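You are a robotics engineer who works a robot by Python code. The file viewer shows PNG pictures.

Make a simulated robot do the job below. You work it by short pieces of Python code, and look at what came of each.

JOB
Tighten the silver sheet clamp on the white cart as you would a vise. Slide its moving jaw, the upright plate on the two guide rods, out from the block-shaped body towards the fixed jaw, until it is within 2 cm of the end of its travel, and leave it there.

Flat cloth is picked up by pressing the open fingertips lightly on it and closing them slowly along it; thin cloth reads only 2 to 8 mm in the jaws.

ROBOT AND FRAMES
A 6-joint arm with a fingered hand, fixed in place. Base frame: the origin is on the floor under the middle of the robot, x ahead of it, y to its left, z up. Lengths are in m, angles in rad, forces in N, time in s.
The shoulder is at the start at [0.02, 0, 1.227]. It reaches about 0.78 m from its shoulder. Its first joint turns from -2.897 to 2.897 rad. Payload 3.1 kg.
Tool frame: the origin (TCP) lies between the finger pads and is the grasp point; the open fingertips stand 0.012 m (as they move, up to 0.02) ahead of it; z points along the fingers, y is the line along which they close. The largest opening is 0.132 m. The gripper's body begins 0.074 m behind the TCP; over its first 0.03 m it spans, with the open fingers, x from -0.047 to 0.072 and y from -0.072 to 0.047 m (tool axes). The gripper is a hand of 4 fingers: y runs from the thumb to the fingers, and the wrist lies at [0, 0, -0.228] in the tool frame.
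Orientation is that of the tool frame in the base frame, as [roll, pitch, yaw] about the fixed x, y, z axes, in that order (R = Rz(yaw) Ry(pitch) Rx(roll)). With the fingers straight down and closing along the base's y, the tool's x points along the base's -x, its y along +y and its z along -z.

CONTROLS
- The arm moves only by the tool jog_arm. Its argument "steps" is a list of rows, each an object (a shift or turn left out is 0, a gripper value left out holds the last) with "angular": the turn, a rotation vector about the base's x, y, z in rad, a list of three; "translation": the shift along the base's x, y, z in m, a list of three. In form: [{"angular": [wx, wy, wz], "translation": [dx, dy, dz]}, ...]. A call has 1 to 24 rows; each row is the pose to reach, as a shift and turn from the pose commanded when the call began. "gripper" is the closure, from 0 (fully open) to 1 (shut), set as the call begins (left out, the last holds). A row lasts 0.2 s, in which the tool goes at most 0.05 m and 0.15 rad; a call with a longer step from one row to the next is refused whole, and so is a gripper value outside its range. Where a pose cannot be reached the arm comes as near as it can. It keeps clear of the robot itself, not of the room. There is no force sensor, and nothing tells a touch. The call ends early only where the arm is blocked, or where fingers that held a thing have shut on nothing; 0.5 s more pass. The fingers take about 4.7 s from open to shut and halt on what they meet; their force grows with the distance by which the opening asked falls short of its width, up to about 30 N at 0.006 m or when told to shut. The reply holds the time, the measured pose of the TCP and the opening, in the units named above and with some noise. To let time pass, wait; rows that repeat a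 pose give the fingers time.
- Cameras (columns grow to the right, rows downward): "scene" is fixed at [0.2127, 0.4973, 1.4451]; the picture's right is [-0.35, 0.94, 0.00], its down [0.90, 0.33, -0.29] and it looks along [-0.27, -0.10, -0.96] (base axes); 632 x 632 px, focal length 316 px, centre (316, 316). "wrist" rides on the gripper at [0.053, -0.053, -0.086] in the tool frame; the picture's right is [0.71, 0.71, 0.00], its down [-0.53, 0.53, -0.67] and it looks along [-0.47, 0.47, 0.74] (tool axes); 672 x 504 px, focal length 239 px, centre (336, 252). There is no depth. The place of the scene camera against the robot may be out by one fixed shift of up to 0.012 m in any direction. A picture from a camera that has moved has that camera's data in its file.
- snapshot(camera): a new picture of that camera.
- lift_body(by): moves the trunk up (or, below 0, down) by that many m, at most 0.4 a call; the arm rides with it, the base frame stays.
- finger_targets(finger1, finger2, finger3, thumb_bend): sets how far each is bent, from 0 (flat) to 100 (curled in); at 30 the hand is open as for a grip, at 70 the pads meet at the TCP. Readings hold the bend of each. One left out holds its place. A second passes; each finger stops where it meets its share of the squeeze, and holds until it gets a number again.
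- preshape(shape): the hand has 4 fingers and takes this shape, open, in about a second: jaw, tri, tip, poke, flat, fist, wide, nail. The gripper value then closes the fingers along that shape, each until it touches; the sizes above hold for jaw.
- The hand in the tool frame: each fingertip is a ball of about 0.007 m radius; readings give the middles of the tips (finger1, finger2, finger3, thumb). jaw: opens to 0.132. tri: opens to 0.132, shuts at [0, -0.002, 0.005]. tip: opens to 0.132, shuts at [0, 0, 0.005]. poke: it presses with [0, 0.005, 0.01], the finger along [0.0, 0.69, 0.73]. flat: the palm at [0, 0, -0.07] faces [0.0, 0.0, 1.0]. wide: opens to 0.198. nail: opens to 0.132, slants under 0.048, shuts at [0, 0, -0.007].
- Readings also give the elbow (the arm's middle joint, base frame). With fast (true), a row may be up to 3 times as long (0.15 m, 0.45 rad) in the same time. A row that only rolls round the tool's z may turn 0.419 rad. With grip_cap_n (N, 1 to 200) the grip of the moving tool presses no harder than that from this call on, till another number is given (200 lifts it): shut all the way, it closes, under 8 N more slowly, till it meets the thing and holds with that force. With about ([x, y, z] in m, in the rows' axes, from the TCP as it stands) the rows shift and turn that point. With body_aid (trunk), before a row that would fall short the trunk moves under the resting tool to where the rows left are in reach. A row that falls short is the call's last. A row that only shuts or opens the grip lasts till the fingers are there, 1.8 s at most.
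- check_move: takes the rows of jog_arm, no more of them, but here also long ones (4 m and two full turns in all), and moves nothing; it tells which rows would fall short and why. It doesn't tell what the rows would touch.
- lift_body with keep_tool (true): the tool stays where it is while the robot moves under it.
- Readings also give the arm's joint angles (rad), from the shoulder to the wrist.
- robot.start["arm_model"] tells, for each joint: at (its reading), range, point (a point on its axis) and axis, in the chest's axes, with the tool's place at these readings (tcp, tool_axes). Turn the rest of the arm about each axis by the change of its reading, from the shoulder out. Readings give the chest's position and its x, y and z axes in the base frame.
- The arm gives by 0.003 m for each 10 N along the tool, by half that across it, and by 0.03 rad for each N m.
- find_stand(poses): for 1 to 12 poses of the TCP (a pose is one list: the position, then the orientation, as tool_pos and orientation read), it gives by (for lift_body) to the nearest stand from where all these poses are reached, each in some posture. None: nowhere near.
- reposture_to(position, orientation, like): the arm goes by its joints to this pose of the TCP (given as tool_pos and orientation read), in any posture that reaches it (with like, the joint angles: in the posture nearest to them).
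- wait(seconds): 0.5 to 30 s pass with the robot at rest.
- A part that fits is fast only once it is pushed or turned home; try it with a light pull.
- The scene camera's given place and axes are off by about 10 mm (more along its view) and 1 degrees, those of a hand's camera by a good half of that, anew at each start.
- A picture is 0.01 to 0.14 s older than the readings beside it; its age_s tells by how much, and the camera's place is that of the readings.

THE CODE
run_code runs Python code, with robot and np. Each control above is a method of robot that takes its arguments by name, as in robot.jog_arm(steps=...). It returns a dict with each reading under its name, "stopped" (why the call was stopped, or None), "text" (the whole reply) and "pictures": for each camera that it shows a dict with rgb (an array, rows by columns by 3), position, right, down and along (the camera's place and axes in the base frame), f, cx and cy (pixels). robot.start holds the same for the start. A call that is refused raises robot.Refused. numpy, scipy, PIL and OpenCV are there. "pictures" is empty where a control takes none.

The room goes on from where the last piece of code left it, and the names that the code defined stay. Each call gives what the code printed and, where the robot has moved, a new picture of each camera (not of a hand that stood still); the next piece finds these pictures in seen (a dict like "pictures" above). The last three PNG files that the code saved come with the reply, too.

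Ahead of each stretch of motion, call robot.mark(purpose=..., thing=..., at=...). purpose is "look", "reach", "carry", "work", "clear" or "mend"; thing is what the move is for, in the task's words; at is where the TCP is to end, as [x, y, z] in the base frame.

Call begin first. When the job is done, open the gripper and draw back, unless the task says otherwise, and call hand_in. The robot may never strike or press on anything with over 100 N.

Request:
begin()

```text
The code runs in /workdir/runs/start0.
time: 0.0
tool_pos: [-0.1324, 0.3757, 0.9094]
orientation: [-3.141, 0.001, 3.141]
opening: 0.1319
shape: jaw
bend: [30.0, 30.0, 30.0, 30.0]
fingertips: [[0.0716, 0.0006, 0.0041], [0.0, 0.0718, 0.0052], [-0.0721, -0.0003, 0.0053], [-0.0003, -0.0722, 0.0048]]
joint angles: [-1.96, 0.951, 0.0, 1.686, 0.0, 0.504, 0.389]
elbow: [-0.0699, 0.2252, 1.3601]
trunk travel left (down, up): [-0.351, 0.035]
chest position: [0.0004, 0.0019, 1.2259]
chest axes: [[1.0, 0.0, 0.0004], [0.0, 1.0, -0.0019], [-0.0004, 0.0019, 1.0]]
at 0 s; pictures: scene, wrist
```

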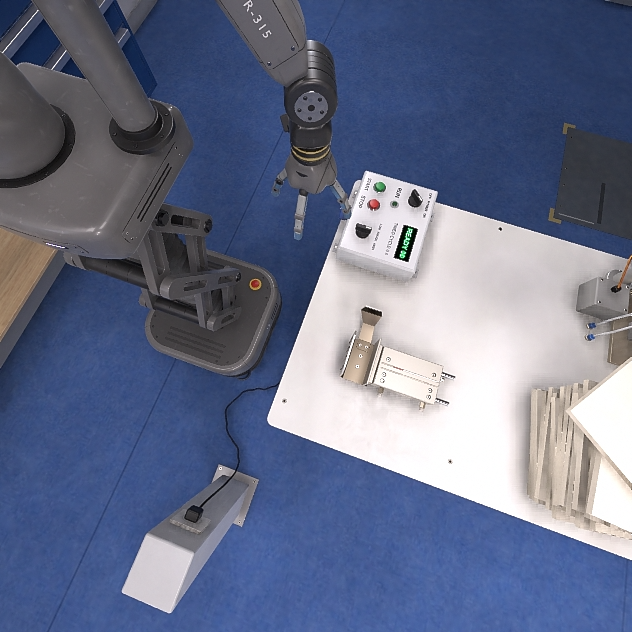

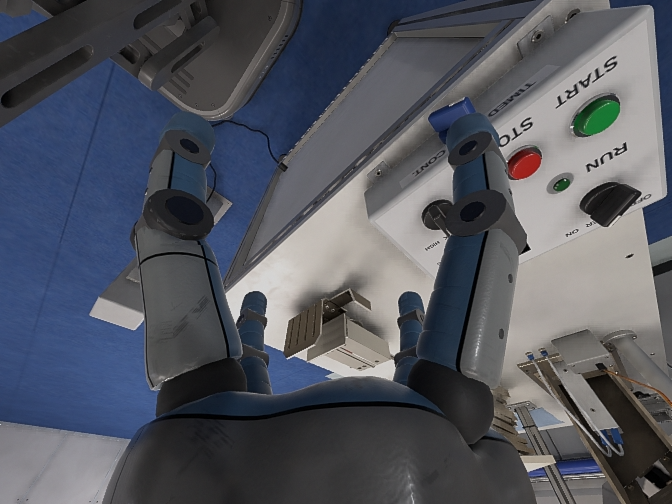

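```python
from PIL import Image
import json
s=robot.start
print(s.keys())
print(s['text'])
print(s['arm_model'])
for k,p in s['pictures'].items():
    print(k,{a:b for a,b in p.items() if a!='rgb'})
def crop(p,box,scale,name):
    im=Image.fromarray(np.asarray(p['rgb']).astype(np.uint8)).crop(box)
    im=im.resize((im.width*scale,im.height*scale),Image.BICUBIC); im.save(name)
crop(s['pictures']['scene'],(325,290,475,430),7,'a.png')
crop(s['pictures']['wrist'],(270,270,410,390),7,'b.png')
```

```text
dict_keys(['stopped', 'text', 'time', 'tool_pos', 'orientation', 'opening', 'shape', 'bend', 'fingertips', 'joint angles', 'elbow', 'trunk travel left (down, up)', 'chest position', 'chest axes', 'pictures', 'arm_model'])
time: 0.0
tool_pos: [-0.1324, 0.3757, 0.9094]
orientation: [-3.141, 0.001, 3.141]
opening: 0.1319
shape: jaw
bend: [30.0, 30.0, 30.0, 30.0]
fingertips: [[0.0716, 0.0006, 0.0041], [0.0, 0.0718, 0.0052], [-0.0721, -0.0003, 0.0053], [-0.0003, -0.0722, 0.0048]]
joint angles: [-1.96, 0.951, 0.0, 1.686, 0.0, 0.504, 0.389]
elbow: [-0.0699, 0.2252, 1.3601]
trunk travel left (down, up): [-0.351, 0.035]
chest position: [0.0004, 0.0019, 1.2259]
chest axes: [[1.0, 0.0, 0.0004], [0.0, 1.0, -0.0019], [-0.0004, 0.0019, 1.0]]
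{'at': [-1.95948, 0.95051, 0.0, 1.68529, -0.0007, 0.5051, 0.38921], 'range': [[-2.86234, 2.86234], [-1.46608, 2.05949], [0.0, 0.0], [0.03491, 2.56563], [-2.86234, 2.86234], [-2.00713, 2.00713], [-3.00197, 3.00197]], 'point': [[0.0204, -0.0021, -0.1504], [0.0205, -0.0024, 0.0007], [-0.0049, 0.0596, 0.0487], [-0.0715, 0.2223, 0.1335], [-0.0986, 0.2884, 0.0743], [-0.1324, 0.3711, -0.0863], [-0.1324, 0.3713, -0.1563]], 'axis': [[-0.0004, 0.0019, -1.0], [-0.9254, -0.3789, -0.0004], [0.0, 0.0, 0.0], [-0.9254, -0.3789, -0.0004], [-0.184, 0.4502, -0.8738], [-0.9252, -0.3795, -0.0007], [-0.0004, 0.0029, -1.0]], 'slides': [False, False, False, False, False, False, False], 'tcp': [-0.1325, 0.3718, -0.3142], 'tool_axes': [[-1.0, -0.0001, 0.0004], [-0.0001, 1.0, 0.0029], [-0.0004, 0.0029, -1.0]]}
scene {'position': array([0.2127, 0.4973, 1.4451]), 'right': array([-0.3454,  0.9384,  0.    ]), 'down': array([ 0.899 ,  0.3309, -0.287 ]), 'along': array([-0.2693, -0.0991, -0.9579]), 'f': 316.1, 'cx': 316.0, 'cy': 316.0, 'age_s': 0.102}
wrist {'position': array([-0.1862,  0.3232,  0.995 ]), 'right': array([-0.7082,  0.7061, -0.0012]), 'down': array([0.5246, 0.5273, 0.6684]), 'along': array([ 0.4726,  0.4727, -0.7438]), 'f': 238.8, 'cx': 336.0, 'cy': 252.0, 'age_s': 0.019}
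at 0 s; pictures: a.png, b.png
```

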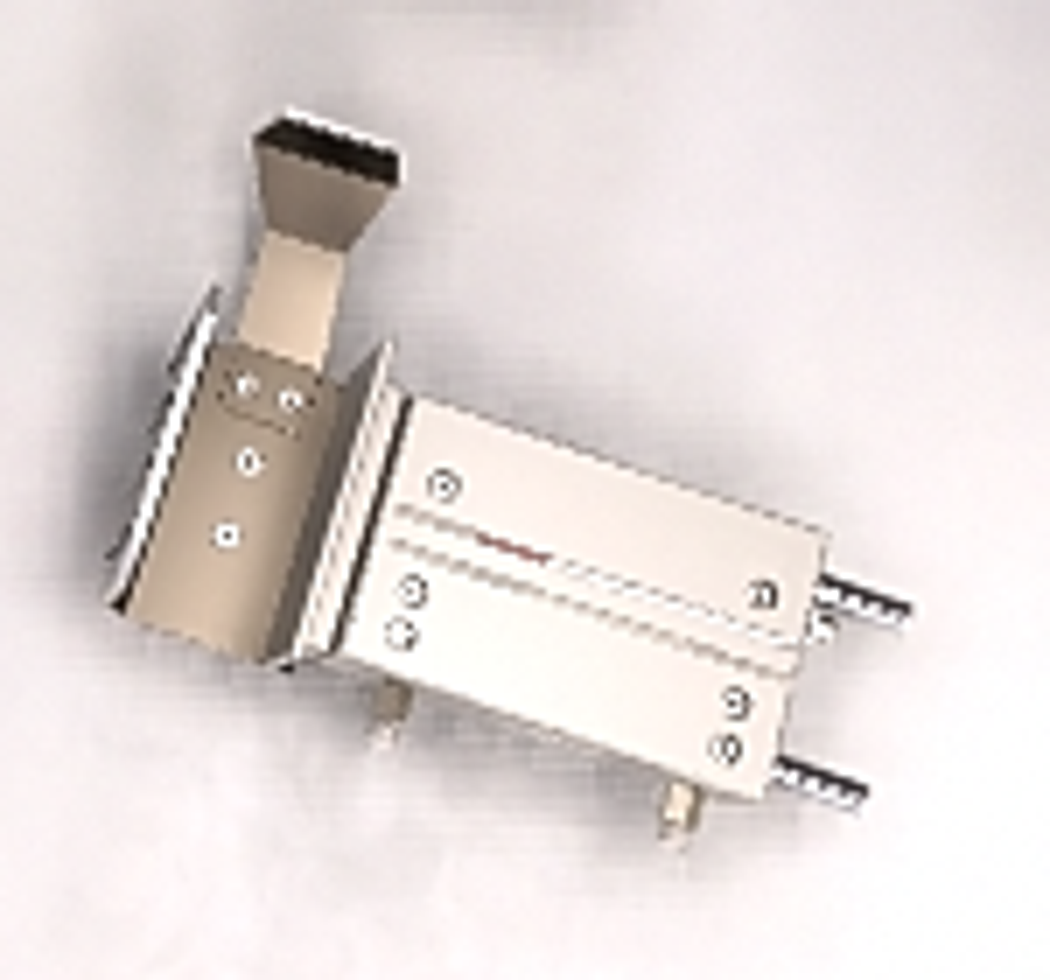

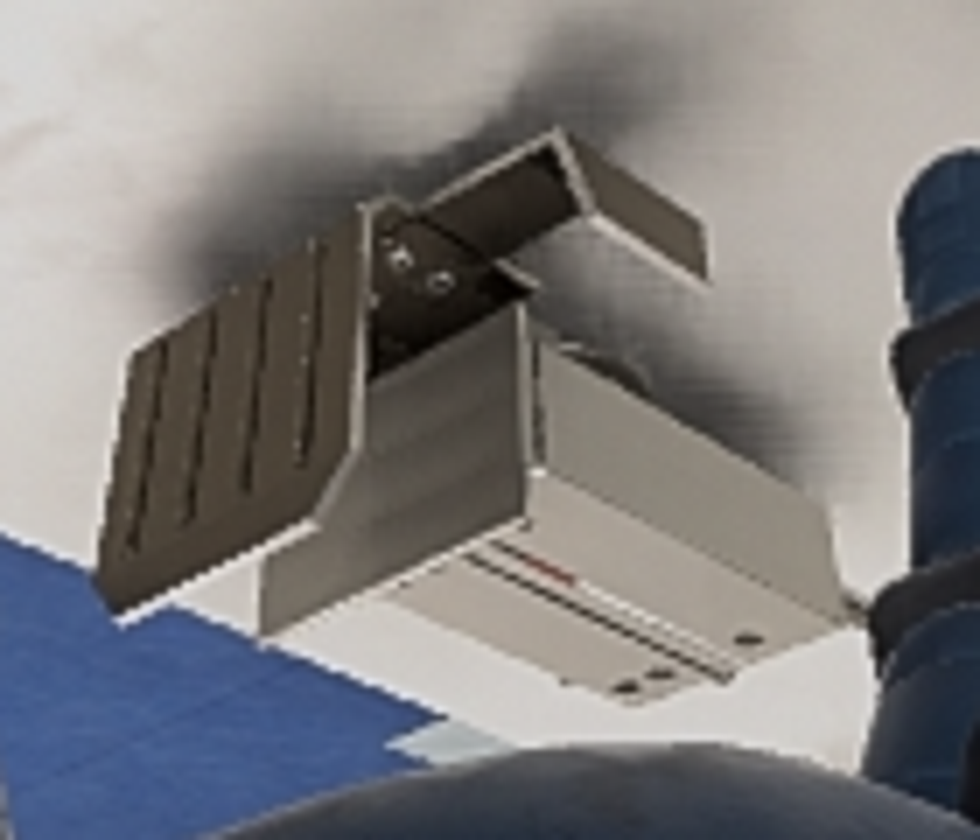

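```python
np.set_printoptions(precision=4,suppress=True)
def ray(p,u,v):
    d=p['along']+p['right']*(u-p['cx'])/p['f']+p['down']*(v-p['cy'])/p['f']
    return np.array(p['position']),d/np.linalg.norm(d)
def tri(*rs):
    A=np.zeros((3,3));b=np.zeros(3)
    for o,d in rs:
        M=np.eye(3)-np.outer(d,d);A+=M;b+=M@o
    x=np.linalg.solve(A,b)
    return x,[round(float(np.linalg.norm(np.cross(x-o,d))),4) for o,d in rs]
def proj(p,X):
    q=np.array(X)-p['position'];z=q@p['along']
    return np.array([p['cx']+p['f']*(q@p['right'])/z,p['cy']+p['f']*(q@p['down'])/z])
def onz(p,u,v,z):
    o,d=ray(p,u,v);return o+d*(z-o[2])/d[2]
S0=s['pictures']['scene'];W0=s['pictures']['wrist']
F={'mov top -x':((389,342),(524,512)),'mov top +x':((292,645),(260,637)),'body rear -x':((832,535),(848,622)),'body rear +x':((762,797),(636,706)),
'scr1':((764,595),(748,638)),'scr2':((737,703),(660,675)),'scr3':((727,749),(626,687)),'red':((515,548),(550,568)),'body front -x':((415,398),(546,470)),
'fix top -x':((213,313),(313,522)),'fix top +x':((113,598),(120,622)),'stop1':((287,110),(590,215)),'stop2':((400,150),(708,280)),'base scr1':((245,385),(400,257)),'base scr2':((291,400),(441,279))}
for k,(a,b) in F.items():
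    print(k,*tri(ray(S0,325+a[0]/7,290+a[1]/7),ray(W0,270+b[0]/7,270+b[1]/7)))
for k,(a,b) in {'green':((380,187),(600,116)),'red':((374,204),(526,163)),'led':((395,204),(562,184)),'hole':((500,229),(630,256)),'cartcorner':((267,422),(224,291))}.items():
    print(k,*tri(ray(S0,*a),ray(W0,*b)))
```

```text
mov top -x [0.0394 0.5699 0.8241] [0.0017, 0.0017]
mov top +x [0.129  0.5713 0.8217] [0.0001, 0.0001]
body rear -x [0.0471 0.7064 0.8032] [0.0054, 0.0054]
body rear +x [0.1231 0.7071 0.802 ] [0.0033, 0.0033]
scr1 [0.0701 0.6923 0.8043] [0.0046, 0.0046]
scr2 [0.1015 0.6929 0.8042] [0.004, 0.004]
scr3 [0.1145 0.6937 0.8033] [0.0039, 0.0039]
red [0.0799 0.6234 0.8046] [0.0023, 0.0023]
body front -x [0.0472 0.5848 0.8057] [0.0009, 0.0009]
fix top -x [0.0516 0.5207 0.8391] [0.0001, 0.0001]
fix top +x [0.1316 0.5258 0.8304] [0.0065, 0.0065]
stop1 [-0.0238  0.5219  0.8064] [0.0018, 0.0018]
stop2 [-0.024   0.5577  0.8036] [0.0024, 0.0024]
base scr1 [0.0511 0.5401 0.7688] [0.0004, 0.0004]
base scr2 [0.051  0.5543 0.7681] [0.0004, 0.0004]
green [-0.2821  0.4632  0.8396] [0.0109, 0.0109]
red [-0.2391  0.4629  0.838 ] [0.0086, 0.0086]
led [-0.2575  0.5069  0.8311] [0.0109, 0.0109]
hole [-0.3246  0.767   0.7646] [0.0145, 0.0145]
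cartcorner [0.2679 0.4191 0.6793] [0.0199, 0.0199]
at 0 s; pictures: none, as the robot has not moved
```

```python
from scipy.spatial.transform import Rotation as Rot
from PIL import ImageDraw
def tips(r):
    R=Rot.from_euler('xyz',r['orientation']).as_matrix()
    return np.array(r['tool_pos'])+np.array(r['fingertips'])@R.T
def cropm(p,box,scale,name,pts=()):
    im=Image.fromarray(np.asarray(p['rgb']).astype(np.uint8)).crop(box)
    im=im.resize((im.width*scale,im.height*scale),Image.BICUBIC)
    d=ImageDraw.Draw(im)
    for X in pts:
        u,v=proj(p,X);u=(u-box[0])*scale;v=(v-box[1])*scale
        d.ellipse((u-3,v-3,u+3,v+3),fill=(255,0,0))
    im.save(name)
T=tips(s);print(T)
cropm(S0,(255,130,375,250),8,'a.png',T)
cropm(W0,(120,80,550,430),3,'b.png',T)
d=np.array([0.084,0.525,0.875])-np.array(s['tool_pos'])
print(robot.check_move(steps=[{'translation':list(d)},{'translation':list(d+[0,0,-0.056])},{'translation':list(d+[0,-0.065,-0.056])}])['text'])
```

```text
[[-0.204   0.3763  0.9052]
 [-0.1324  0.4475  0.9042]
 [-0.0603  0.3754  0.9042]
 [-0.1321  0.3035  0.9046]]
would fall short: row 2 (row 2: the arm is stretched; short by 0.019 m and 0.0 rad; another posture of the arm reaches the last pose; with body_aid the robot looks for a place from which the rows are in reach)
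fingertips at the last pose, as now bent (base frame): [[0.012, 0.459, 0.816], [0.084, 0.531, 0.816], [0.156, 0.459, 0.816], [0.084, 0.386, 0.816]]
at 0 s; pictures: scene, wrist, a.png, b.png
```

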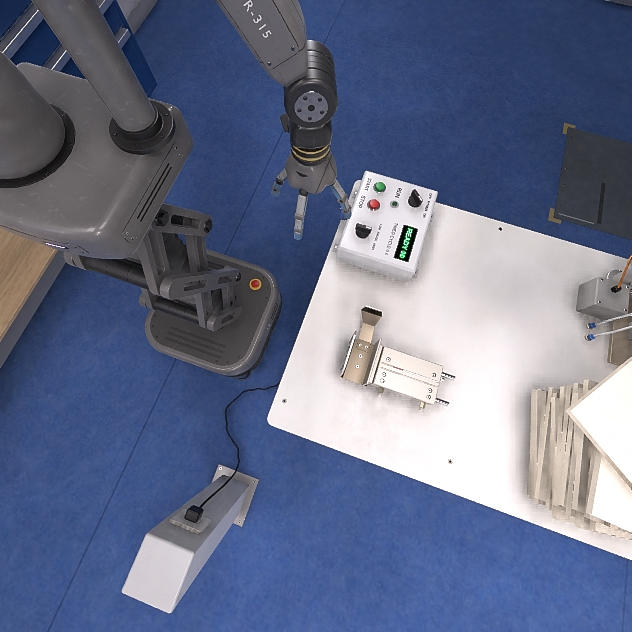

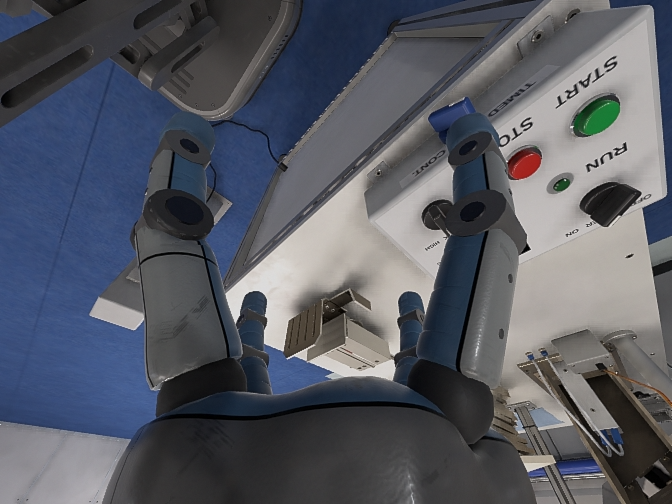

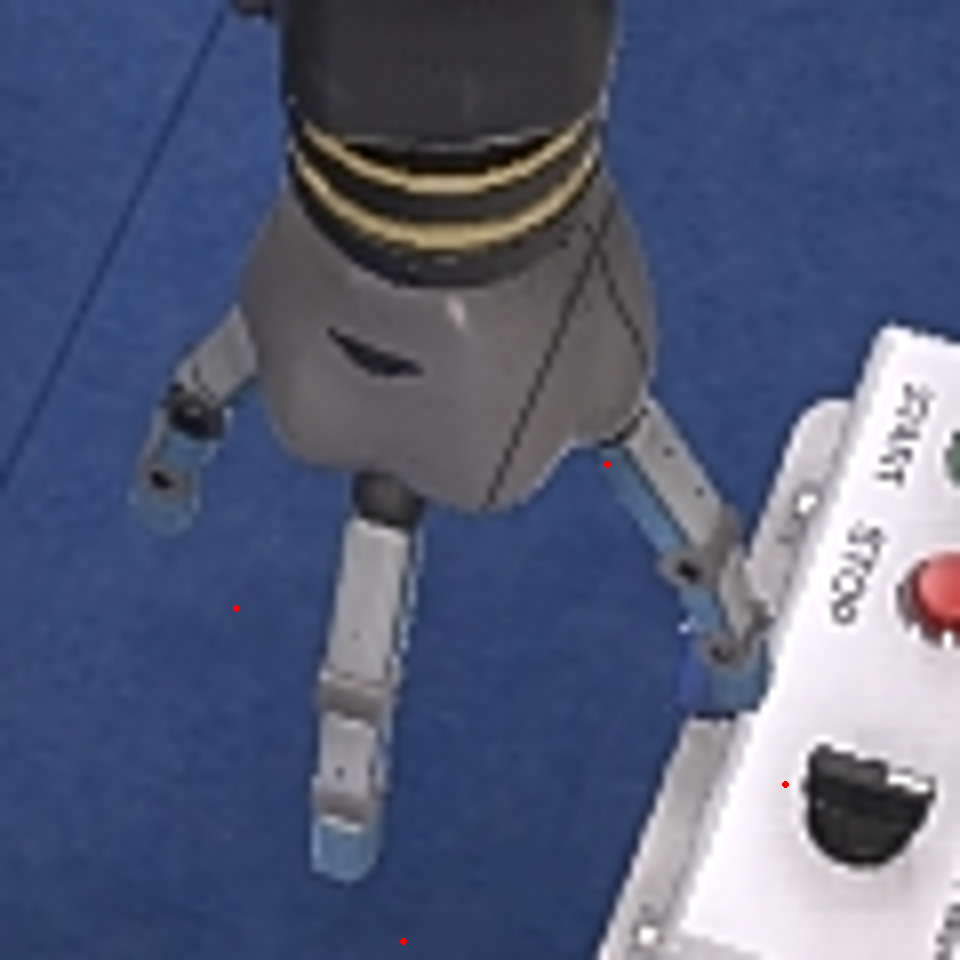

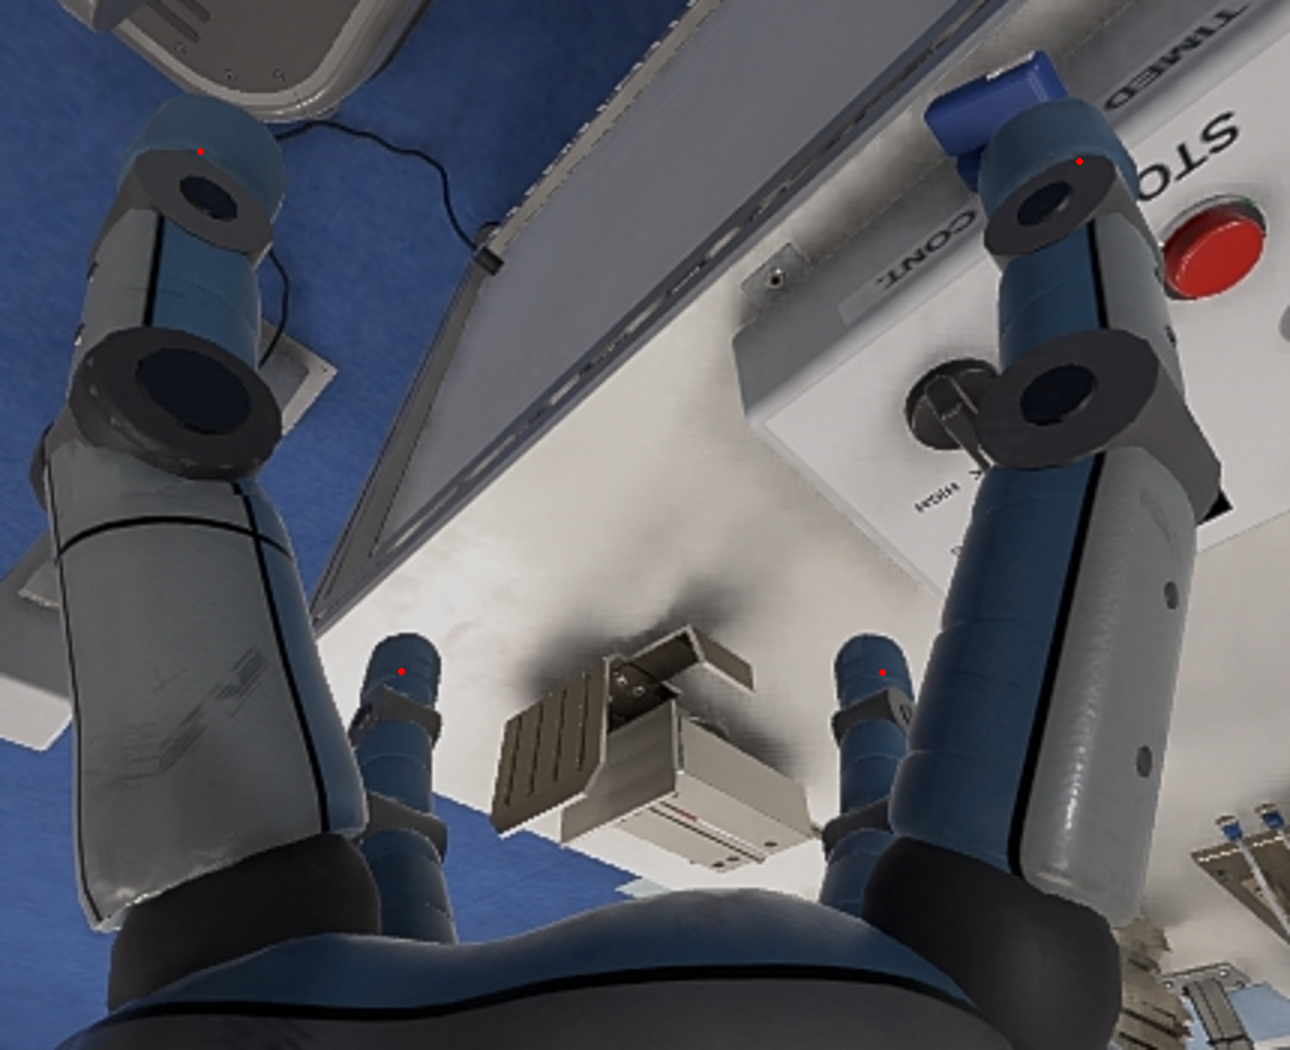

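```python
from scipy.optimize import least_squares
def adj(p,e):
    B=np.array([p['right'],p['down'],p['along']]).T
    B2=B@Rot.from_rotvec(e[3:6]).as_matrix()
    q=dict(p);q['position']=np.array(p['position'])+B@e[:3];q['right'],q['down'],q['along']=B2.T
    return q
obs=[]  # (name, kind, pic, uv, sigma)
for k,(a,b) in F.items():
    if k in('fix top +x',):continue
    obs.append((k,'s',S0,(325+a[0]/7,290+a[1]/7),1.));obs.append((k,'w',W0,(270+b[0]/7,270+b[1]/7),.7))
for k,(a,b) in {'green':((380,187),(600,116)),'red':((374,204),(526,163)),'led':((395,204),(562,184)),'hole':((500.5,229),(630,256)),'tab1':((255+648/8,130+933/8),(120+776/3,80+278/3)),'tab2':((255+806/8,130+501/8),(537,36))}.items():
    obs.append((k,'s',S0,a,.7));obs.append((k,'w',W0,b,1.))
known=[('s',S0,T[3],(255+163/8,130+503/8),.7),('s',S0,T[2],(255+344/8,130+851/8),.7),('s',S0,T[1],(255+732/8,130+685/8),.7),
('w',W0,T[2],(120+405/3,80+668/3),1.),('w',W0,T[1],(120+870/3,80+669/3),1.)]
def BA(obs,known):
    names=sorted({o[0] for o in obs if sum(q[0]==o[0] for q in obs)>1})
    X0=[tri(*[ray(o[2],*o[3]) for o in obs if o[0]==n])[0] for n in names]
    def f(x):
        E={'s':x[:6],'w':x[6:12]};X=x[12:].reshape(-1,3)
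        r=[x[:3]/[.011,.011,.016],x[3:6]/.015,x[6:9]/.004,x[9:12]/.008]
        for n,c,p,uv,sg in obs:
            if n in names:r.append((proj(adj(p,E[c]),X[names.index(n)])-uv)/sg)
        for c,p,P,uv,sg in known:r.append((proj(adj(p,E[c]),P)-uv)/sg)
        return np.concatenate(r)
    sol=least_squares(f,np.concatenate([np.zeros(12),np.ravel(X0)]),loss='soft_l1',x_scale=0.01)
    C=np.sqrt(np.diag(np.linalg.inv(sol.jac.T@sol.jac)))
    E={'s':sol.x[:6],'w':sol.x[6:12]};P=dict(zip(names,sol.x[12:].reshape(-1,3)))
    print(E,sol.cost)
    for i,n in enumerate(names):print(n,P[n],C[12+3*i:15+3*i],[round(float(np.linalg.norm(proj(adj(o[2],E[o[1]]),P[n])-o[3])),1) for o in obs if o[0]==n])
    print([round(float(np.linalg.norm(proj(adj(p,E[c]),Q)-uv)),1) for c,p,Q,uv,sg in known])
    return E,P
E,P=BA(obs,known)
o=[np.pi,0,np.pi]
print(robot.find_stand(poses=[[0.1,0.55,0.87]+o,[0.1,0.55,0.81]+o,[0.1,0.47,0.81]+o,[0.1,0.49,0.92]+o])['text'])
```

```text
{'s': array([ 0.0069,  0.0066,  0.0209, -0.0169,  0.007 ,  0.0139]), 'w': array([ 0.0008, -0.0005, -0.005 , -0.0011,  0.0026, -0.0002])} 596.4070945877722
base scr1 [0.0627 0.5536 0.7576] [0.004  0.0038 0.0043] [0.1, 0.0]
base scr2 [0.0627 0.5678 0.7571] [0.0041 0.0041 0.0044] [0.1, 0.1]
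body front -x [0.0584 0.5985 0.7977] [0.0039 0.0044 0.0037] [0.6, 0.2]
body rear +x [0.1332 0.7178 0.7975] [0.0055 0.0069 0.0048] [0.4, 0.2]
body rear -x [0.0576 0.7194 0.7962] [0.0044 0.0067 0.0045] [0.1, 0.0]
fix top -x [0.0638 0.5331 0.8323] [0.0034 0.0031 0.0029] [0.5, 0.2]
green [-0.2943  0.4849  0.8053] [0.0031 0.0037 0.0046] [0.5, 0.2]
hole [-0.3264  0.7922  0.7434] [0.0046 0.0095 0.0064] [0.2, 0.2]
led [-0.2627  0.5293  0.8026] [0.0024 0.004  0.0041] [0.1, 0.1]
mov top +x [0.1397 0.5817 0.8175] [0.0048 0.0041 0.0037] [0.1, 0.0]
mov top -x [0.0512 0.5832 0.8165] [0.0035 0.0039 0.0033] [0.2, 0.1]
red [-0.0586  0.5251  0.885 ] [0.3745 0.1436 0.1751] [104.8, 37.5, 62.3, 234.0]
scr1 [0.0807 0.7046 0.798 ] [0.0046 0.0064 0.0045] [0.1, 0.1]
scr2 [0.112  0.7042 0.7989] [0.0051 0.0065 0.0046] [0.1, 0.1]
scr3 [0.1249 0.7046 0.7984] [0.0053 0.0065 0.0046] [0.2, 0.1]
stop1 [-0.0121  0.537   0.7929] [0.0028 0.0034 0.0034] [0.7, 0.2]
stop2 [-0.0129  0.5736  0.791 ] [0.0029 0.0039 0.0036] [0.0, 0.0]
tab1 [-0.1453  0.4311  0.749 ] [0.0016 0.0022 0.0045] [0.0, 0.0]
tab2 [-0.2998  0.4301  0.7506] [0.0041 0.0034 0.0077] [0.7, 0.4]
[0.5, 0.2, 1.0, 0.5, 0.2]
by: None
at 0 s; pictures: scene, wrist
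```

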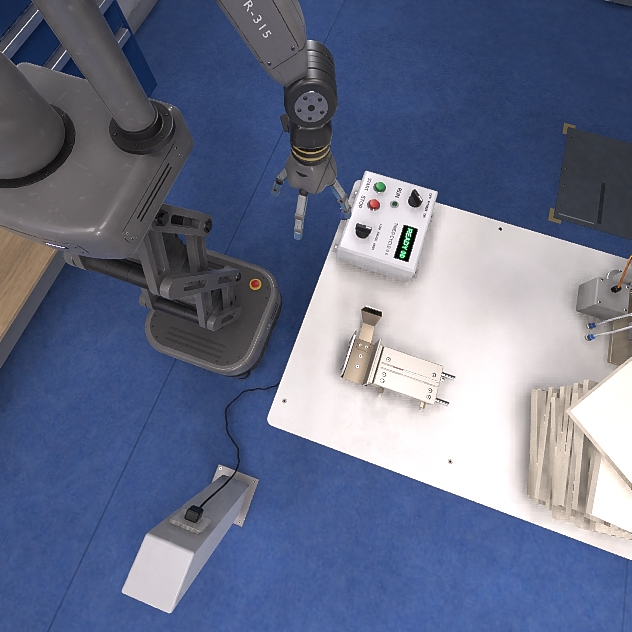

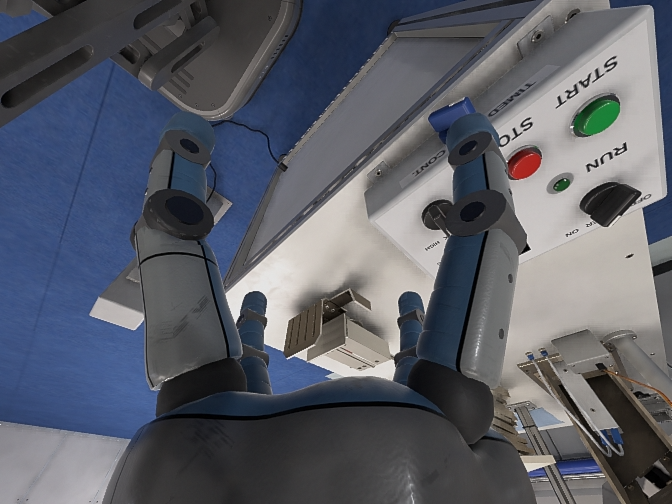

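```python
seenred=0
for i,o_ in enumerate(obs):
    if o_[0]=='red':
        seenred+=1
        if seenred>2: obs[i]=('redbtn',)+o_[1:]
E,P=BA(obs,known)
th=np.radians(22)
Rt=Rot.from_rotvec([th,0,0])*Rot.from_euler('xyz',[np.pi,0,np.pi])
print(Rt.as_matrix())
t2=np.array([0,0.032,0.012])
R0=Rot.from_euler('xyz',s['orientation'])
w=list((Rt*R0.inv()).as_rotvec())
rows=[{'translation':list(np.array(p)-Rt.apply(t2)-s['tool_pos']),'angular':w} for p in ([0.095,0.599,0.885],[0.095,0.599,0.808],[0.095,0.548,0.808],[0.095,0.56,0.92])]
print(robot.check_move(steps=rows)['text'])
print(robot.check_move(steps=rows[:2])['text'])
```

```text
{'s': array([ 0.0071,  0.0056,  0.0177, -0.0198,  0.0067,  0.0145]), 'w': array([ 0.0006, -0.0005, -0.0048, -0.0011,  0.0033, -0.0003])} 5.463398910737465
base scr1 [0.0637 0.5546 0.7566] [0.0038 0.0036 0.0041] [0.1, 0.0]
base scr2 [0.0636 0.569  0.7561] [0.0039 0.0039 0.0042] [0.1, 0.1]
body front -x [0.0592 0.5997 0.7969] [0.0037 0.0041 0.0036] [0.6, 0.2]
body rear +x [0.1345 0.7198 0.7966] [0.0052 0.0064 0.0047] [0.4, 0.2]
body rear -x [0.0585 0.7214 0.7953] [0.0042 0.0063 0.0044] [0.2, 0.1]
fix top -x [0.0646 0.5338 0.8317] [0.0032 0.0029 0.0028] [0.5, 0.2]
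green [-0.2948  0.4857  0.8043] [0.003  0.0035 0.0044] [0.4, 0.2]
hole [-0.3272  0.7945  0.7422] [0.0045 0.0089 0.0062] [0.3, 0.2]
led [-0.263   0.5302  0.8017] [0.0024 0.0038 0.0039] [0.2, 0.1]
mov top +x [0.1408 0.5829 0.8167] [0.0045 0.0038 0.0036] [0.1, 0.0]
mov top -x [0.0519 0.5843 0.8158] [0.0034 0.0037 0.0032] [0.2, 0.1]
red [0.092  0.6371 0.7973] [0.0042 0.0047 0.0039] [0.0, 0.0]
redbtn [-0.2458  0.4853  0.8043] [0.002  0.003  0.0038] [0.0, 0.0]
scr1 [0.0817 0.7065 0.7971] [0.0044 0.006  0.0043] [0.2, 0.1]
scr2 [0.1132 0.7061 0.798 ] [0.0048 0.0061 0.0044] [0.2, 0.1]
scr3 [0.1262 0.7065 0.7975] [0.005  0.0061 0.0045] [0.2, 0.1]
stop1 [-0.0115  0.5378  0.7922] [0.0027 0.0032 0.0033] [0.7, 0.2]
stop2 [-0.0123  0.5746  0.7902] [0.0028 0.0037 0.0035] [0.1, 0.0]
tab1 [-0.1452  0.4316  0.7481] [0.0016 0.0021 0.0043] [0.0, 0.0]
tab2 [-0.3003  0.4307  0.7493] [0.004  0.0033 0.0076] [0.8, 0.4]
[0.6, 0.2, 0.8, 0.5, 0.1]
[[-1.      0.      0.    ]
 [ 0.      0.9272  0.3746]
 [ 0.      0.3746 -0.9272]]
every row is in reach
fingertips at the last pose, as now bent (base frame): [[0.023, 0.526, 0.916], [0.095, 0.593, 0.943], [0.167, 0.526, 0.916], [0.095, 0.459, 0.889]]
every row is in reach
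fingertips at the last pose, as now bent (base frame): [[0.023, 0.565, 0.804], [0.095, 0.632, 0.831], [0.167, 0.565, 0.804], [0.095, 0.498, 0.777]]
at 0 s; pictures: scene, wrist
```

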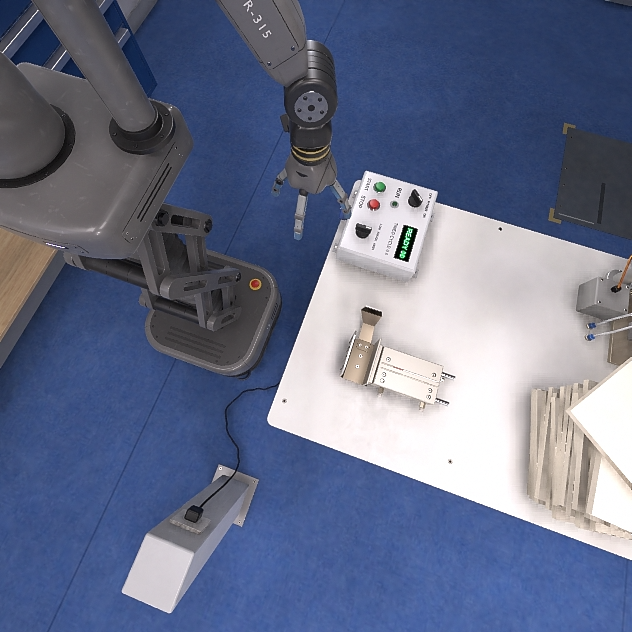

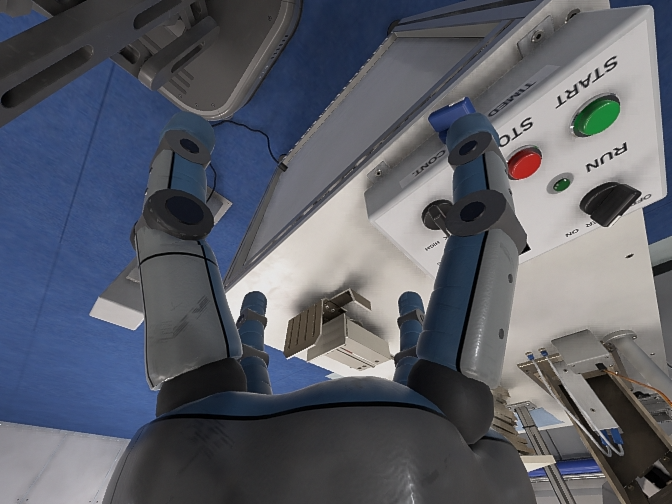

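```python
hover=np.array([0.097,0.602,0.88])
robot.mark(purpose='reach',thing='moving jaw of the sheet clamp',at=[float(v) for v in hover-Rt.apply(t2)])
r=robot.finger_targets(finger1=24,finger2=55,finger3=24)
print(r['text'])
t2=np.array(r['fingertips'][1]);t2[0]=0
assert abs(t2[1]-0.032)<0.012
d=hover-Rt.apply(t2)-np.array(r['tool_pos'])
w=(Rt*Rot.from_euler('xyz',r['orientation']).inv()).as_rotvec()
def ease(n): 
    t=np.arange(1,n+1)/n; return t*t*(3-2*t)
rows=[{'translation':list(map(float,d*a+[0,0,0.018*np.sin(np.pi*a)])),'angular':list(map(float,w*a))} for a in ease(12)]
r1=robot.jog_arm(steps=rows)
print(r1['text']);print(tips(r1))
```

```text
time: 1.9
tool_pos: [-0.1335, 0.3744, 0.9104]
orientation: [-3.141, 0.001, 3.141]
opening: 0.0921
shape: fingers
bend: [24.0, 55.0, 24.0, 31.0]
fingertips: [[0.0792, 0.0005, 0.0032], [0.0002, 0.0305, 0.0045], [-0.0791, -0.0004, 0.0025], [-0.0003, -0.0722, 0.0048]]
joint angles: [-1.96, 0.948, 0.0, 1.689, 0.0, 0.504, 0.389]
elbow: [-0.0732, 0.2249, 1.3577]
trunk travel left (down, up): [-0.351, 0.035]
chest position: [0.0004, 0.0019, 1.2259]
chest axes: [[1.0, 0.0, 0.0004], [0.0, 1.0, -0.002], [-0.0004, 0.002, 1.0]]
time: 5.3
tool_pos: [0.097, 0.5725, 0.8738]
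orientation: [2.759, -0.001, -3.136]
opening: 0.0921
shape: fingers
bend: [24.0, 55.0, 24.0, 31.0]
fingertips: [[0.0792, 0.0005, 0.0032], [-0.0008, 0.0321, 0.0052], [-0.0791, -0.0004, 0.0025], [-0.0003, -0.0722, 0.0048]]
joint angles: [-1.41, 1.353, 0.0, 1.004, 0.161, 0.412, -0.3]
elbow: [0.0647, 0.2724, 1.252]
joints allow a turn about the tool's z of: [3.316, -2.618]
trunk travel left (down, up): [-0.351, 0.035]
chest position: [0.0003, 0.0025, 1.2265]
chest axes: [[1.0, 0.0, -0.0003], [0.0, 1.0, -0.0023], [0.0003, 0.0023, 1.0]]
[[0.0178 0.5737 0.8711]
 [0.0976 0.6042 0.881 ]
 [0.1761 0.5735 0.8713]
 [0.0976 0.5073 0.8424]]
at 5 s; pictures: scene, wrist
```

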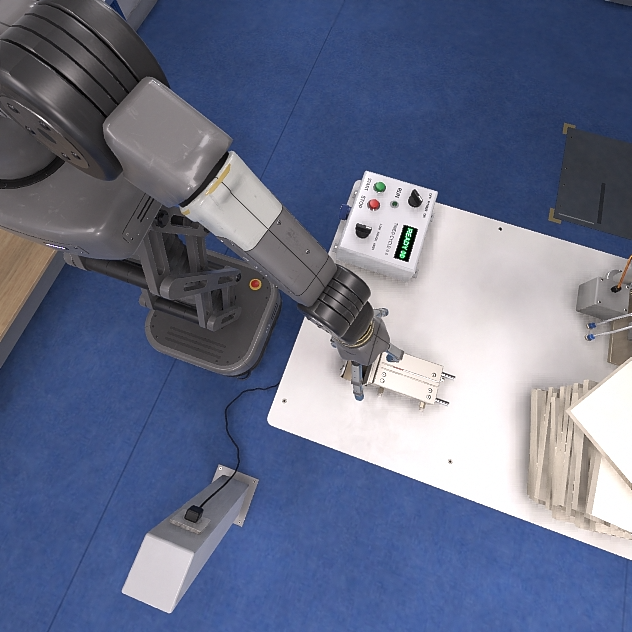

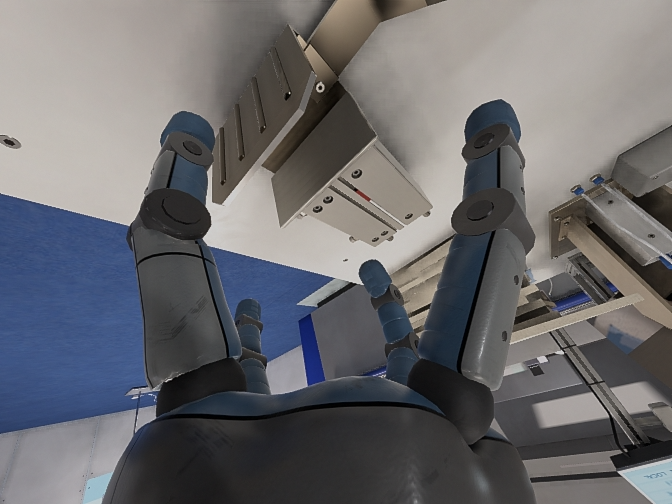

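```python
S1=seen['scene'];W1=seen['wrist']
pts=[P[k] for k in F if k in P]
cropm(adj(W1,E['w']),(200,10,450,260),5,'a.png',pts)
cropm(adj(S1,E['s']),(325,290,475,430),7,'b.png',tips(r1))
cropm(adj(W1,E['w']),(220,240,440,400),5,'c.png',tips(r1))
```

```text
at 5 s; pictures: a.png, b.png, c.png
```

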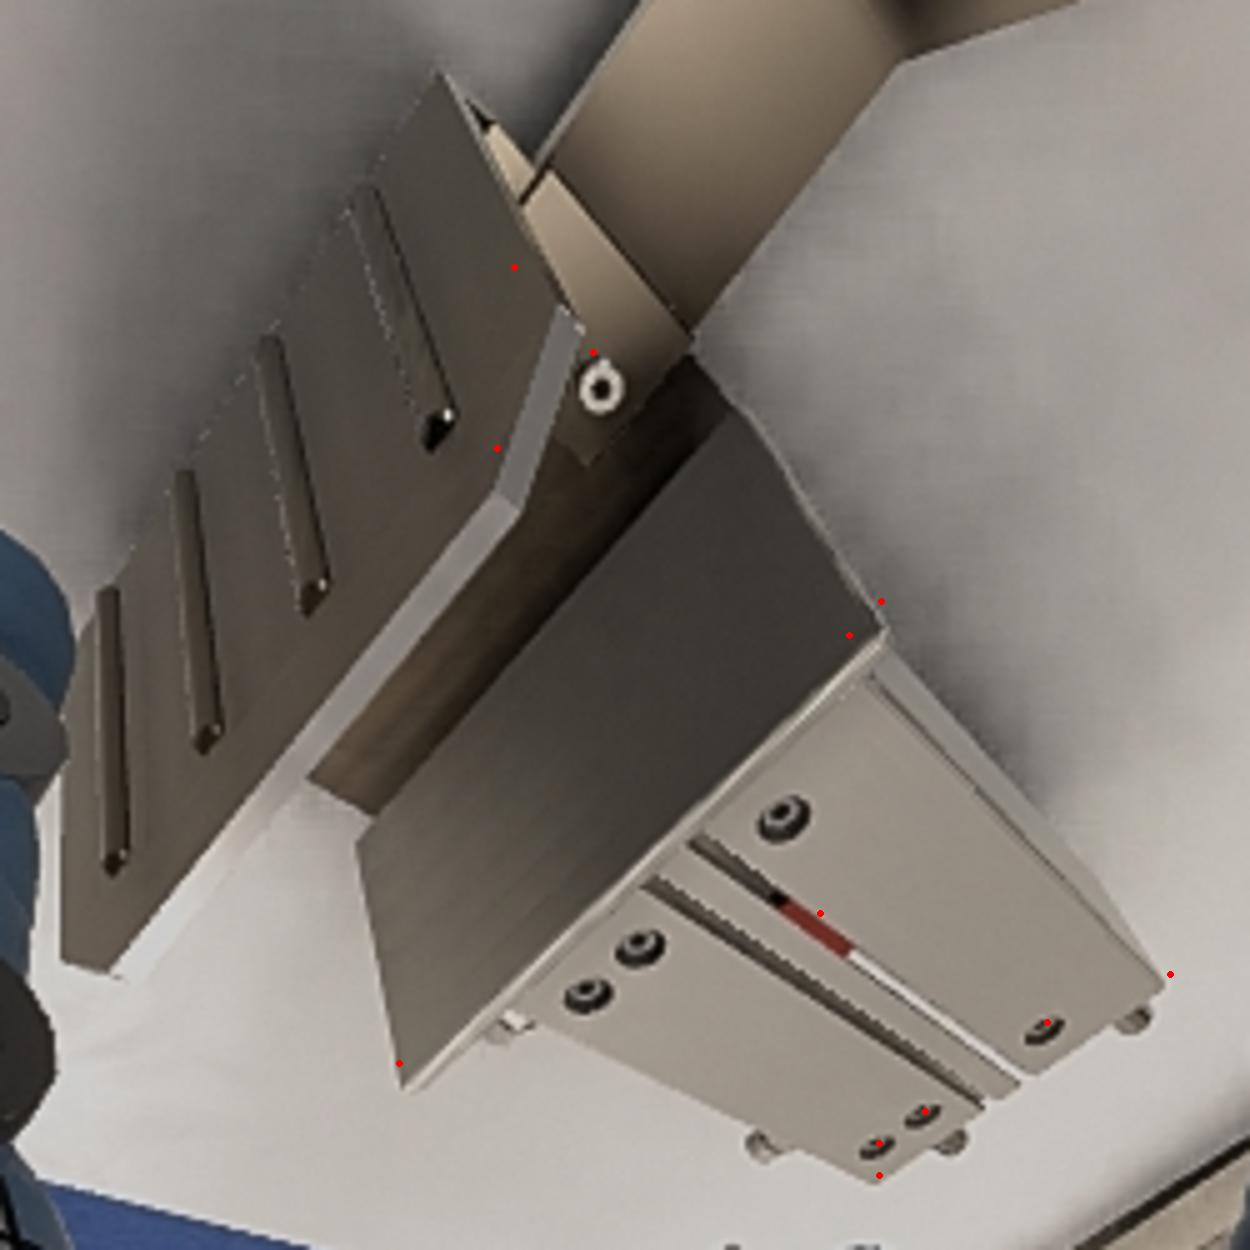

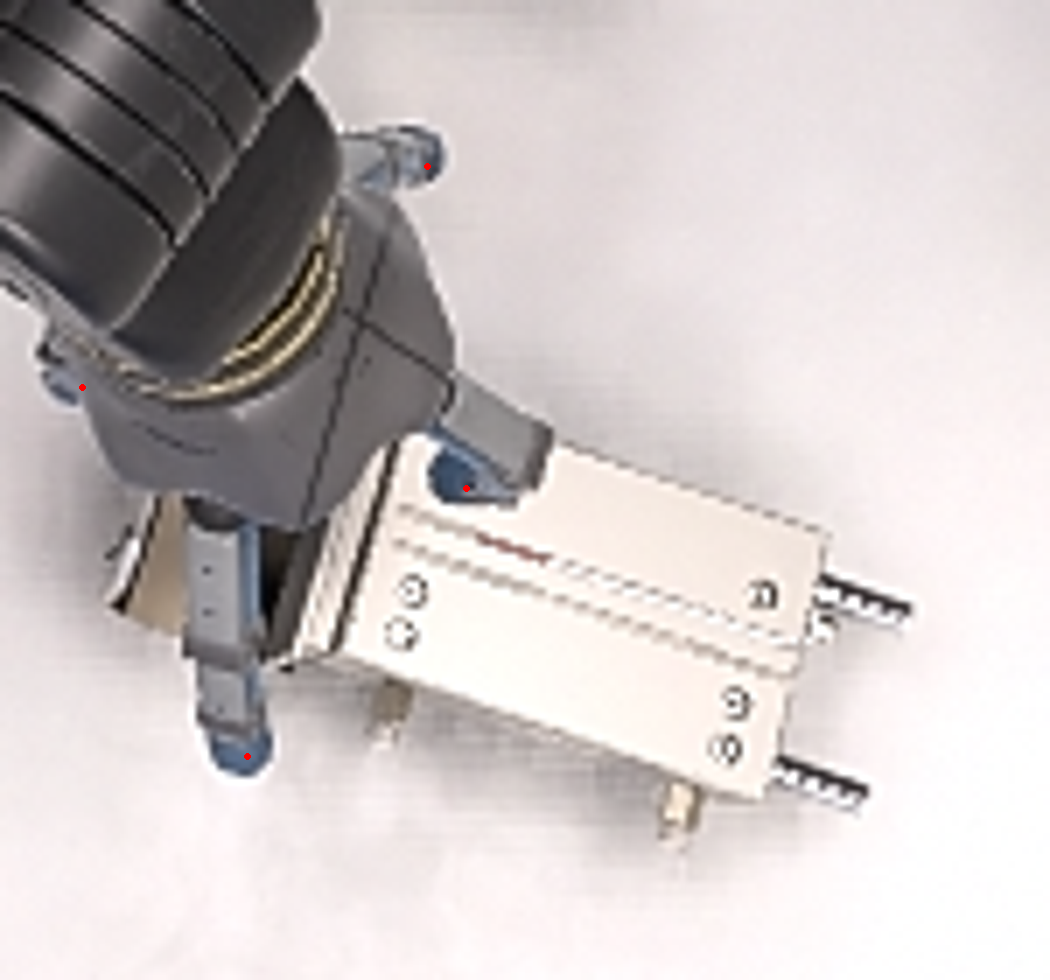

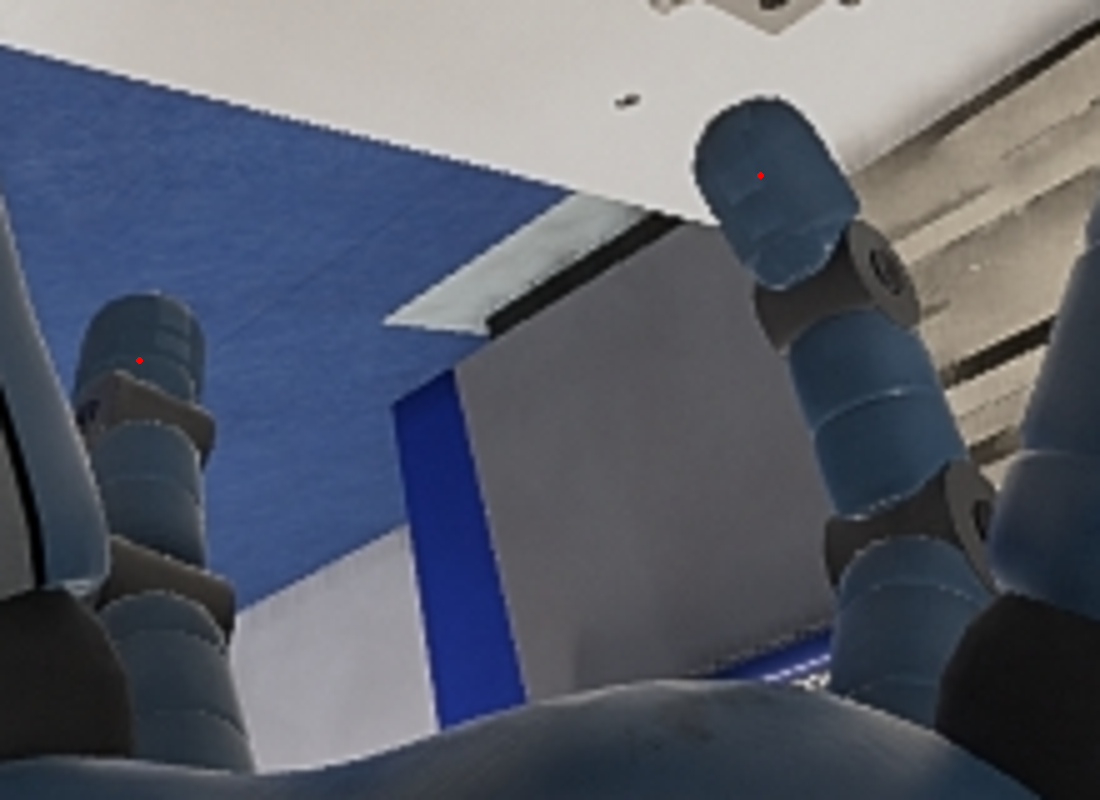

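```python
G={'mov top -x':(885,634),'mov top +x':(406,1089),'body rear -x':(1168,986),'body rear +x':(876,1185),'scr1':(1043,1027),'scr2':(922,1114),'scr3':(876,1146),'red':(815,926),'fix top -x':(508,500),'base scr2':(601,387)}
for k,a in G.items(): obs.append((k,'w',W1,(200+a[0]/5,10+a[1]/5),.8))
for k,(a,b) in {'fs1':((444,486),(782,814)),'fs2':((413,591),(639,944)),'fs3':((400,634),(588,992))}.items():
    obs.append((k,'s',S0,(325+a[0]/7,290+a[1]/7),.5));obs.append((k,'w',W1,(200+b[0]/5,10+b[1]/5),.7))
for k,(a,b) in {'fix top +x':((120,622),(122,977)),'fix cham -x':((357,447),(572,316)),'fix bot -x':((362,206),(439,70)),'mov bot -x':((520,305),(736,405)),'fix cham +x':((95,578),(62,958))}.items():
    obs.append((k,'w',W0,(270+a[0]/7,270+a[1]/7),.7));obs.append((k,'w',W1,(200+b[0]/5,10+b[1]/5),.8))
for k,(a,b) in {'hole2':((284.5,401.3),(9,142)),'hole3':((450.5,461.5),(220+627/5,240+101/5))}.items():
    obs.append((k,'s',S0,a,.7));obs.append((k,'w',W1,b,1.))
T1=tips(r1)
known+=[('s',S1,T1[0],(325+417/7,290+155/7),.7),('s',S1,T1[1],(325+455/7,290+477/7),.7),('s',S1,T1[2],(325+242/7,290+748/7),.7),('w',W1,T1[1],(220+760/5,240+163/5),1.5),('w',W1,T1[2],(220+145/5,240+350/5),1.5)]
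E,P=BA(obs,known)
Sa=adj(S0,E['s'])
for a in [(822,585),(912,612),(778,770),(868,800)]: print(onz(Sa,325+a[0]/7,290+a[1]/7,0.785))
```

```text
{'s': array([ 0.0071,  0.0067,  0.011 , -0.0216,  0.0077,  0.0133]), 'w': array([ 0.0004, -0.0004, -0.0064, -0.001 ,  0.0049, -0.002 ])} 12.723466152625992
base scr1 [0.0656 0.5572 0.7549] [0.0019 0.0019 0.0023] [0.0, 0.0]
base scr2 [0.0658 0.5724 0.7543] [0.0011 0.0014 0.0022] [0.3, 0.3, 0.2]
body front -x [0.061  0.6028 0.7956] [0.0017 0.002  0.002 ] [0.6, 0.2]
body rear +x [0.1374 0.7245 0.7955] [0.0016 0.0026 0.0021] [0.3, 0.4, 0.2]
body rear -x [0.0598 0.7259 0.7944] [0.0012 0.0024 0.0021] [0.1, 0.3, 0.2]
fix bot -x [0.0552 0.5354 0.7566] [0.001  0.0011 0.002 ] [0.3, 0.1]
fix cham +x [0.1455 0.536  0.8166] [0.0024 0.0014 0.0026] [0.1, 0.0]
fix cham -x [0.055  0.5369 0.8181] [0.0009 0.001  0.0017] [0.1, 0.0]
fix top +x [0.1324 0.5364 0.831 ] [0.0023 0.0014 0.0024] [0.1, 0.0]
fix top -x [0.0669 0.5366 0.8308] [0.0009 0.001  0.0016] [0.6, 0.3, 0.1]
fs1 [0.0835 0.617  0.7945] [0.001  0.0015 0.0019] [0.1, 0.1]
fs2 [0.1153 0.6167 0.7949] [0.0011 0.0014 0.0017] [0.1, 0.1]
fs3 [0.1281 0.6166 0.7953] [0.0012 0.0014 0.0017] [0.0, 0.0]
green [-0.2974  0.4872  0.8024] [0.0019 0.0023 0.0034] [0.5, 0.2]
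hole [-0.3307  0.7999  0.7397] [0.0023 0.0042 0.0046] [0.4, 0.3]
hole2 [0.2308 0.4436 0.7369] [0.0024 0.0012 0.0026] [0.3, 0.1]
hole3 [0.2295 0.8021 0.7381] [0.0027 0.0039 0.0036] [0.1, 0.2]
led [-0.2652  0.5323  0.8   ] [0.0014 0.0021 0.0029] [0.1, 0.1]
mov bot -x [0.0537 0.5862 0.7601] [0.0011 0.0017 0.0024] [0.7, 0.3]
mov top +x [0.1445 0.5864 0.8168] [0.0018 0.0017 0.0021] [0.6, 0.9, 0.5]
mov top -x [0.0535 0.5877 0.8152] [0.0009 0.0015 0.0018] [0.1, 0.6, 0.3]
red [0.0945 0.6405 0.7956] [0.0012 0.0019 0.0019] [0.3, 0.3, 0.3]
redbtn [-0.2476  0.4868  0.8025] [0.0013 0.0019 0.0029] [0.0, 0.0]
scr1 [0.0833 0.7107 0.7952] [0.0012 0.0024 0.0021] [0.4, 0.4, 0.4]
scr2 [0.1152 0.7105 0.7959] [0.0014 0.0024 0.0021] [0.3, 0.5, 0.4]
scr3 [0.1284 0.711  0.7955] [0.0015 0.0025 0.0021] [0.4, 0.4, 0.4]
stop1 [-0.0104  0.54    0.7909] [0.0017 0.002  0.0021] [0.8, 0.2]
stop2 [-0.0113  0.5773  0.7888] [0.0016 0.0019 0.0021] [0.1, 0.0]
tab1 [-0.1454  0.4325  0.7457] [0.0014 0.0016 0.003 ] [0.1, 0.1]
tab2 [-0.3032  0.4315  0.7459] [0.0028 0.0025 0.006 ] [0.8, 0.4]
[0.7, 0.6, 0.5, 0.8, 1.0, 0.6, 0.3, 1.0, 2.2, 1.4]
[0.0728 0.7299 0.785 ]
[0.0717 0.7562 0.785 ]
[0.1276 0.7301 0.785 ]
[0.1272 0.756  0.785 ]
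at 5 s; pictures: none, as the robot has not moved
```

```python
goal=np.array([0.099,0.6025,0.8075])
d=goal-tips(r1)[1]
robot.mark(purpose='reach',thing='moving jaw of the sheet clamp',at=[float(v) for v in np.array(r1['tool_pos'])+d])
rows=[{'translation':list(map(float,d*a))} for a in ease(7)]
c=robot.check_move(steps=rows);print(c['text'])
if 'every row' in c['text']:
    r2=robot.jog_arm(steps=rows)
    print(r2['text']);print(tips(r2))
    W2=robot.snapshot(camera='wrist')['pictures']['wrist'];S2=robot.snapshot(camera='scene')['pictures']['scene']
    pts=[P[k] for k in P if k[:3] in('mov','fix','scr','fs1','fs2','fs3')]
    cropm(adj(W2,E['w']),(200,130,480,390),4,'a.png',pts+list(tips(r2)))
    cropm(adj(S2,E['s']),(325,290,475,430),6,'b.png',tips(r2))
```

```text
every row is in reach
fingertips at the last pose, as now bent (base frame): [[0.02, 0.571, 0.797], [0.099, 0.602, 0.807], [0.178, 0.571, 0.797], [0.099, 0.504, 0.768]]
time: 7.2
tool_pos: [0.0982, 0.5693, 0.8001]
orientation: [2.759, -0.001, -3.136]
opening: 0.0921
shape: fingers
bend: [24.0, 55.0, 24.0, 31.0]
fingertips: [[0.0792, 0.0005, 0.0032], [-0.0008, 0.0321, 0.0052], [-0.0791, -0.0004, 0.0025], [-0.0003, -0.0722, 0.0048]]
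joint angles: [-1.408, 1.63, 0.0, 0.714, 0.157, 0.424, -0.298]
elbow: [0.0655, 0.2675, 1.1775]
joints allow a turn about the tool's z of: [3.316, -2.618]
trunk travel left (down, up): [-0.351, 0.035]
chest position: [0.0003, 0.0025, 1.2265]
chest axes: [[1.0, 0.0, -0.0003], [0.0, 1.0, -0.0023], [0.0003, 0.0023, 1.0]]
[[0.019  0.5705 0.7974]
 [0.0988 0.601  0.8073]
 [0.1773 0.5703 0.7976]
 [0.0988 0.5041 0.7687]]
at 7 s; pictures: scene, wrist, a.png, b.png
```

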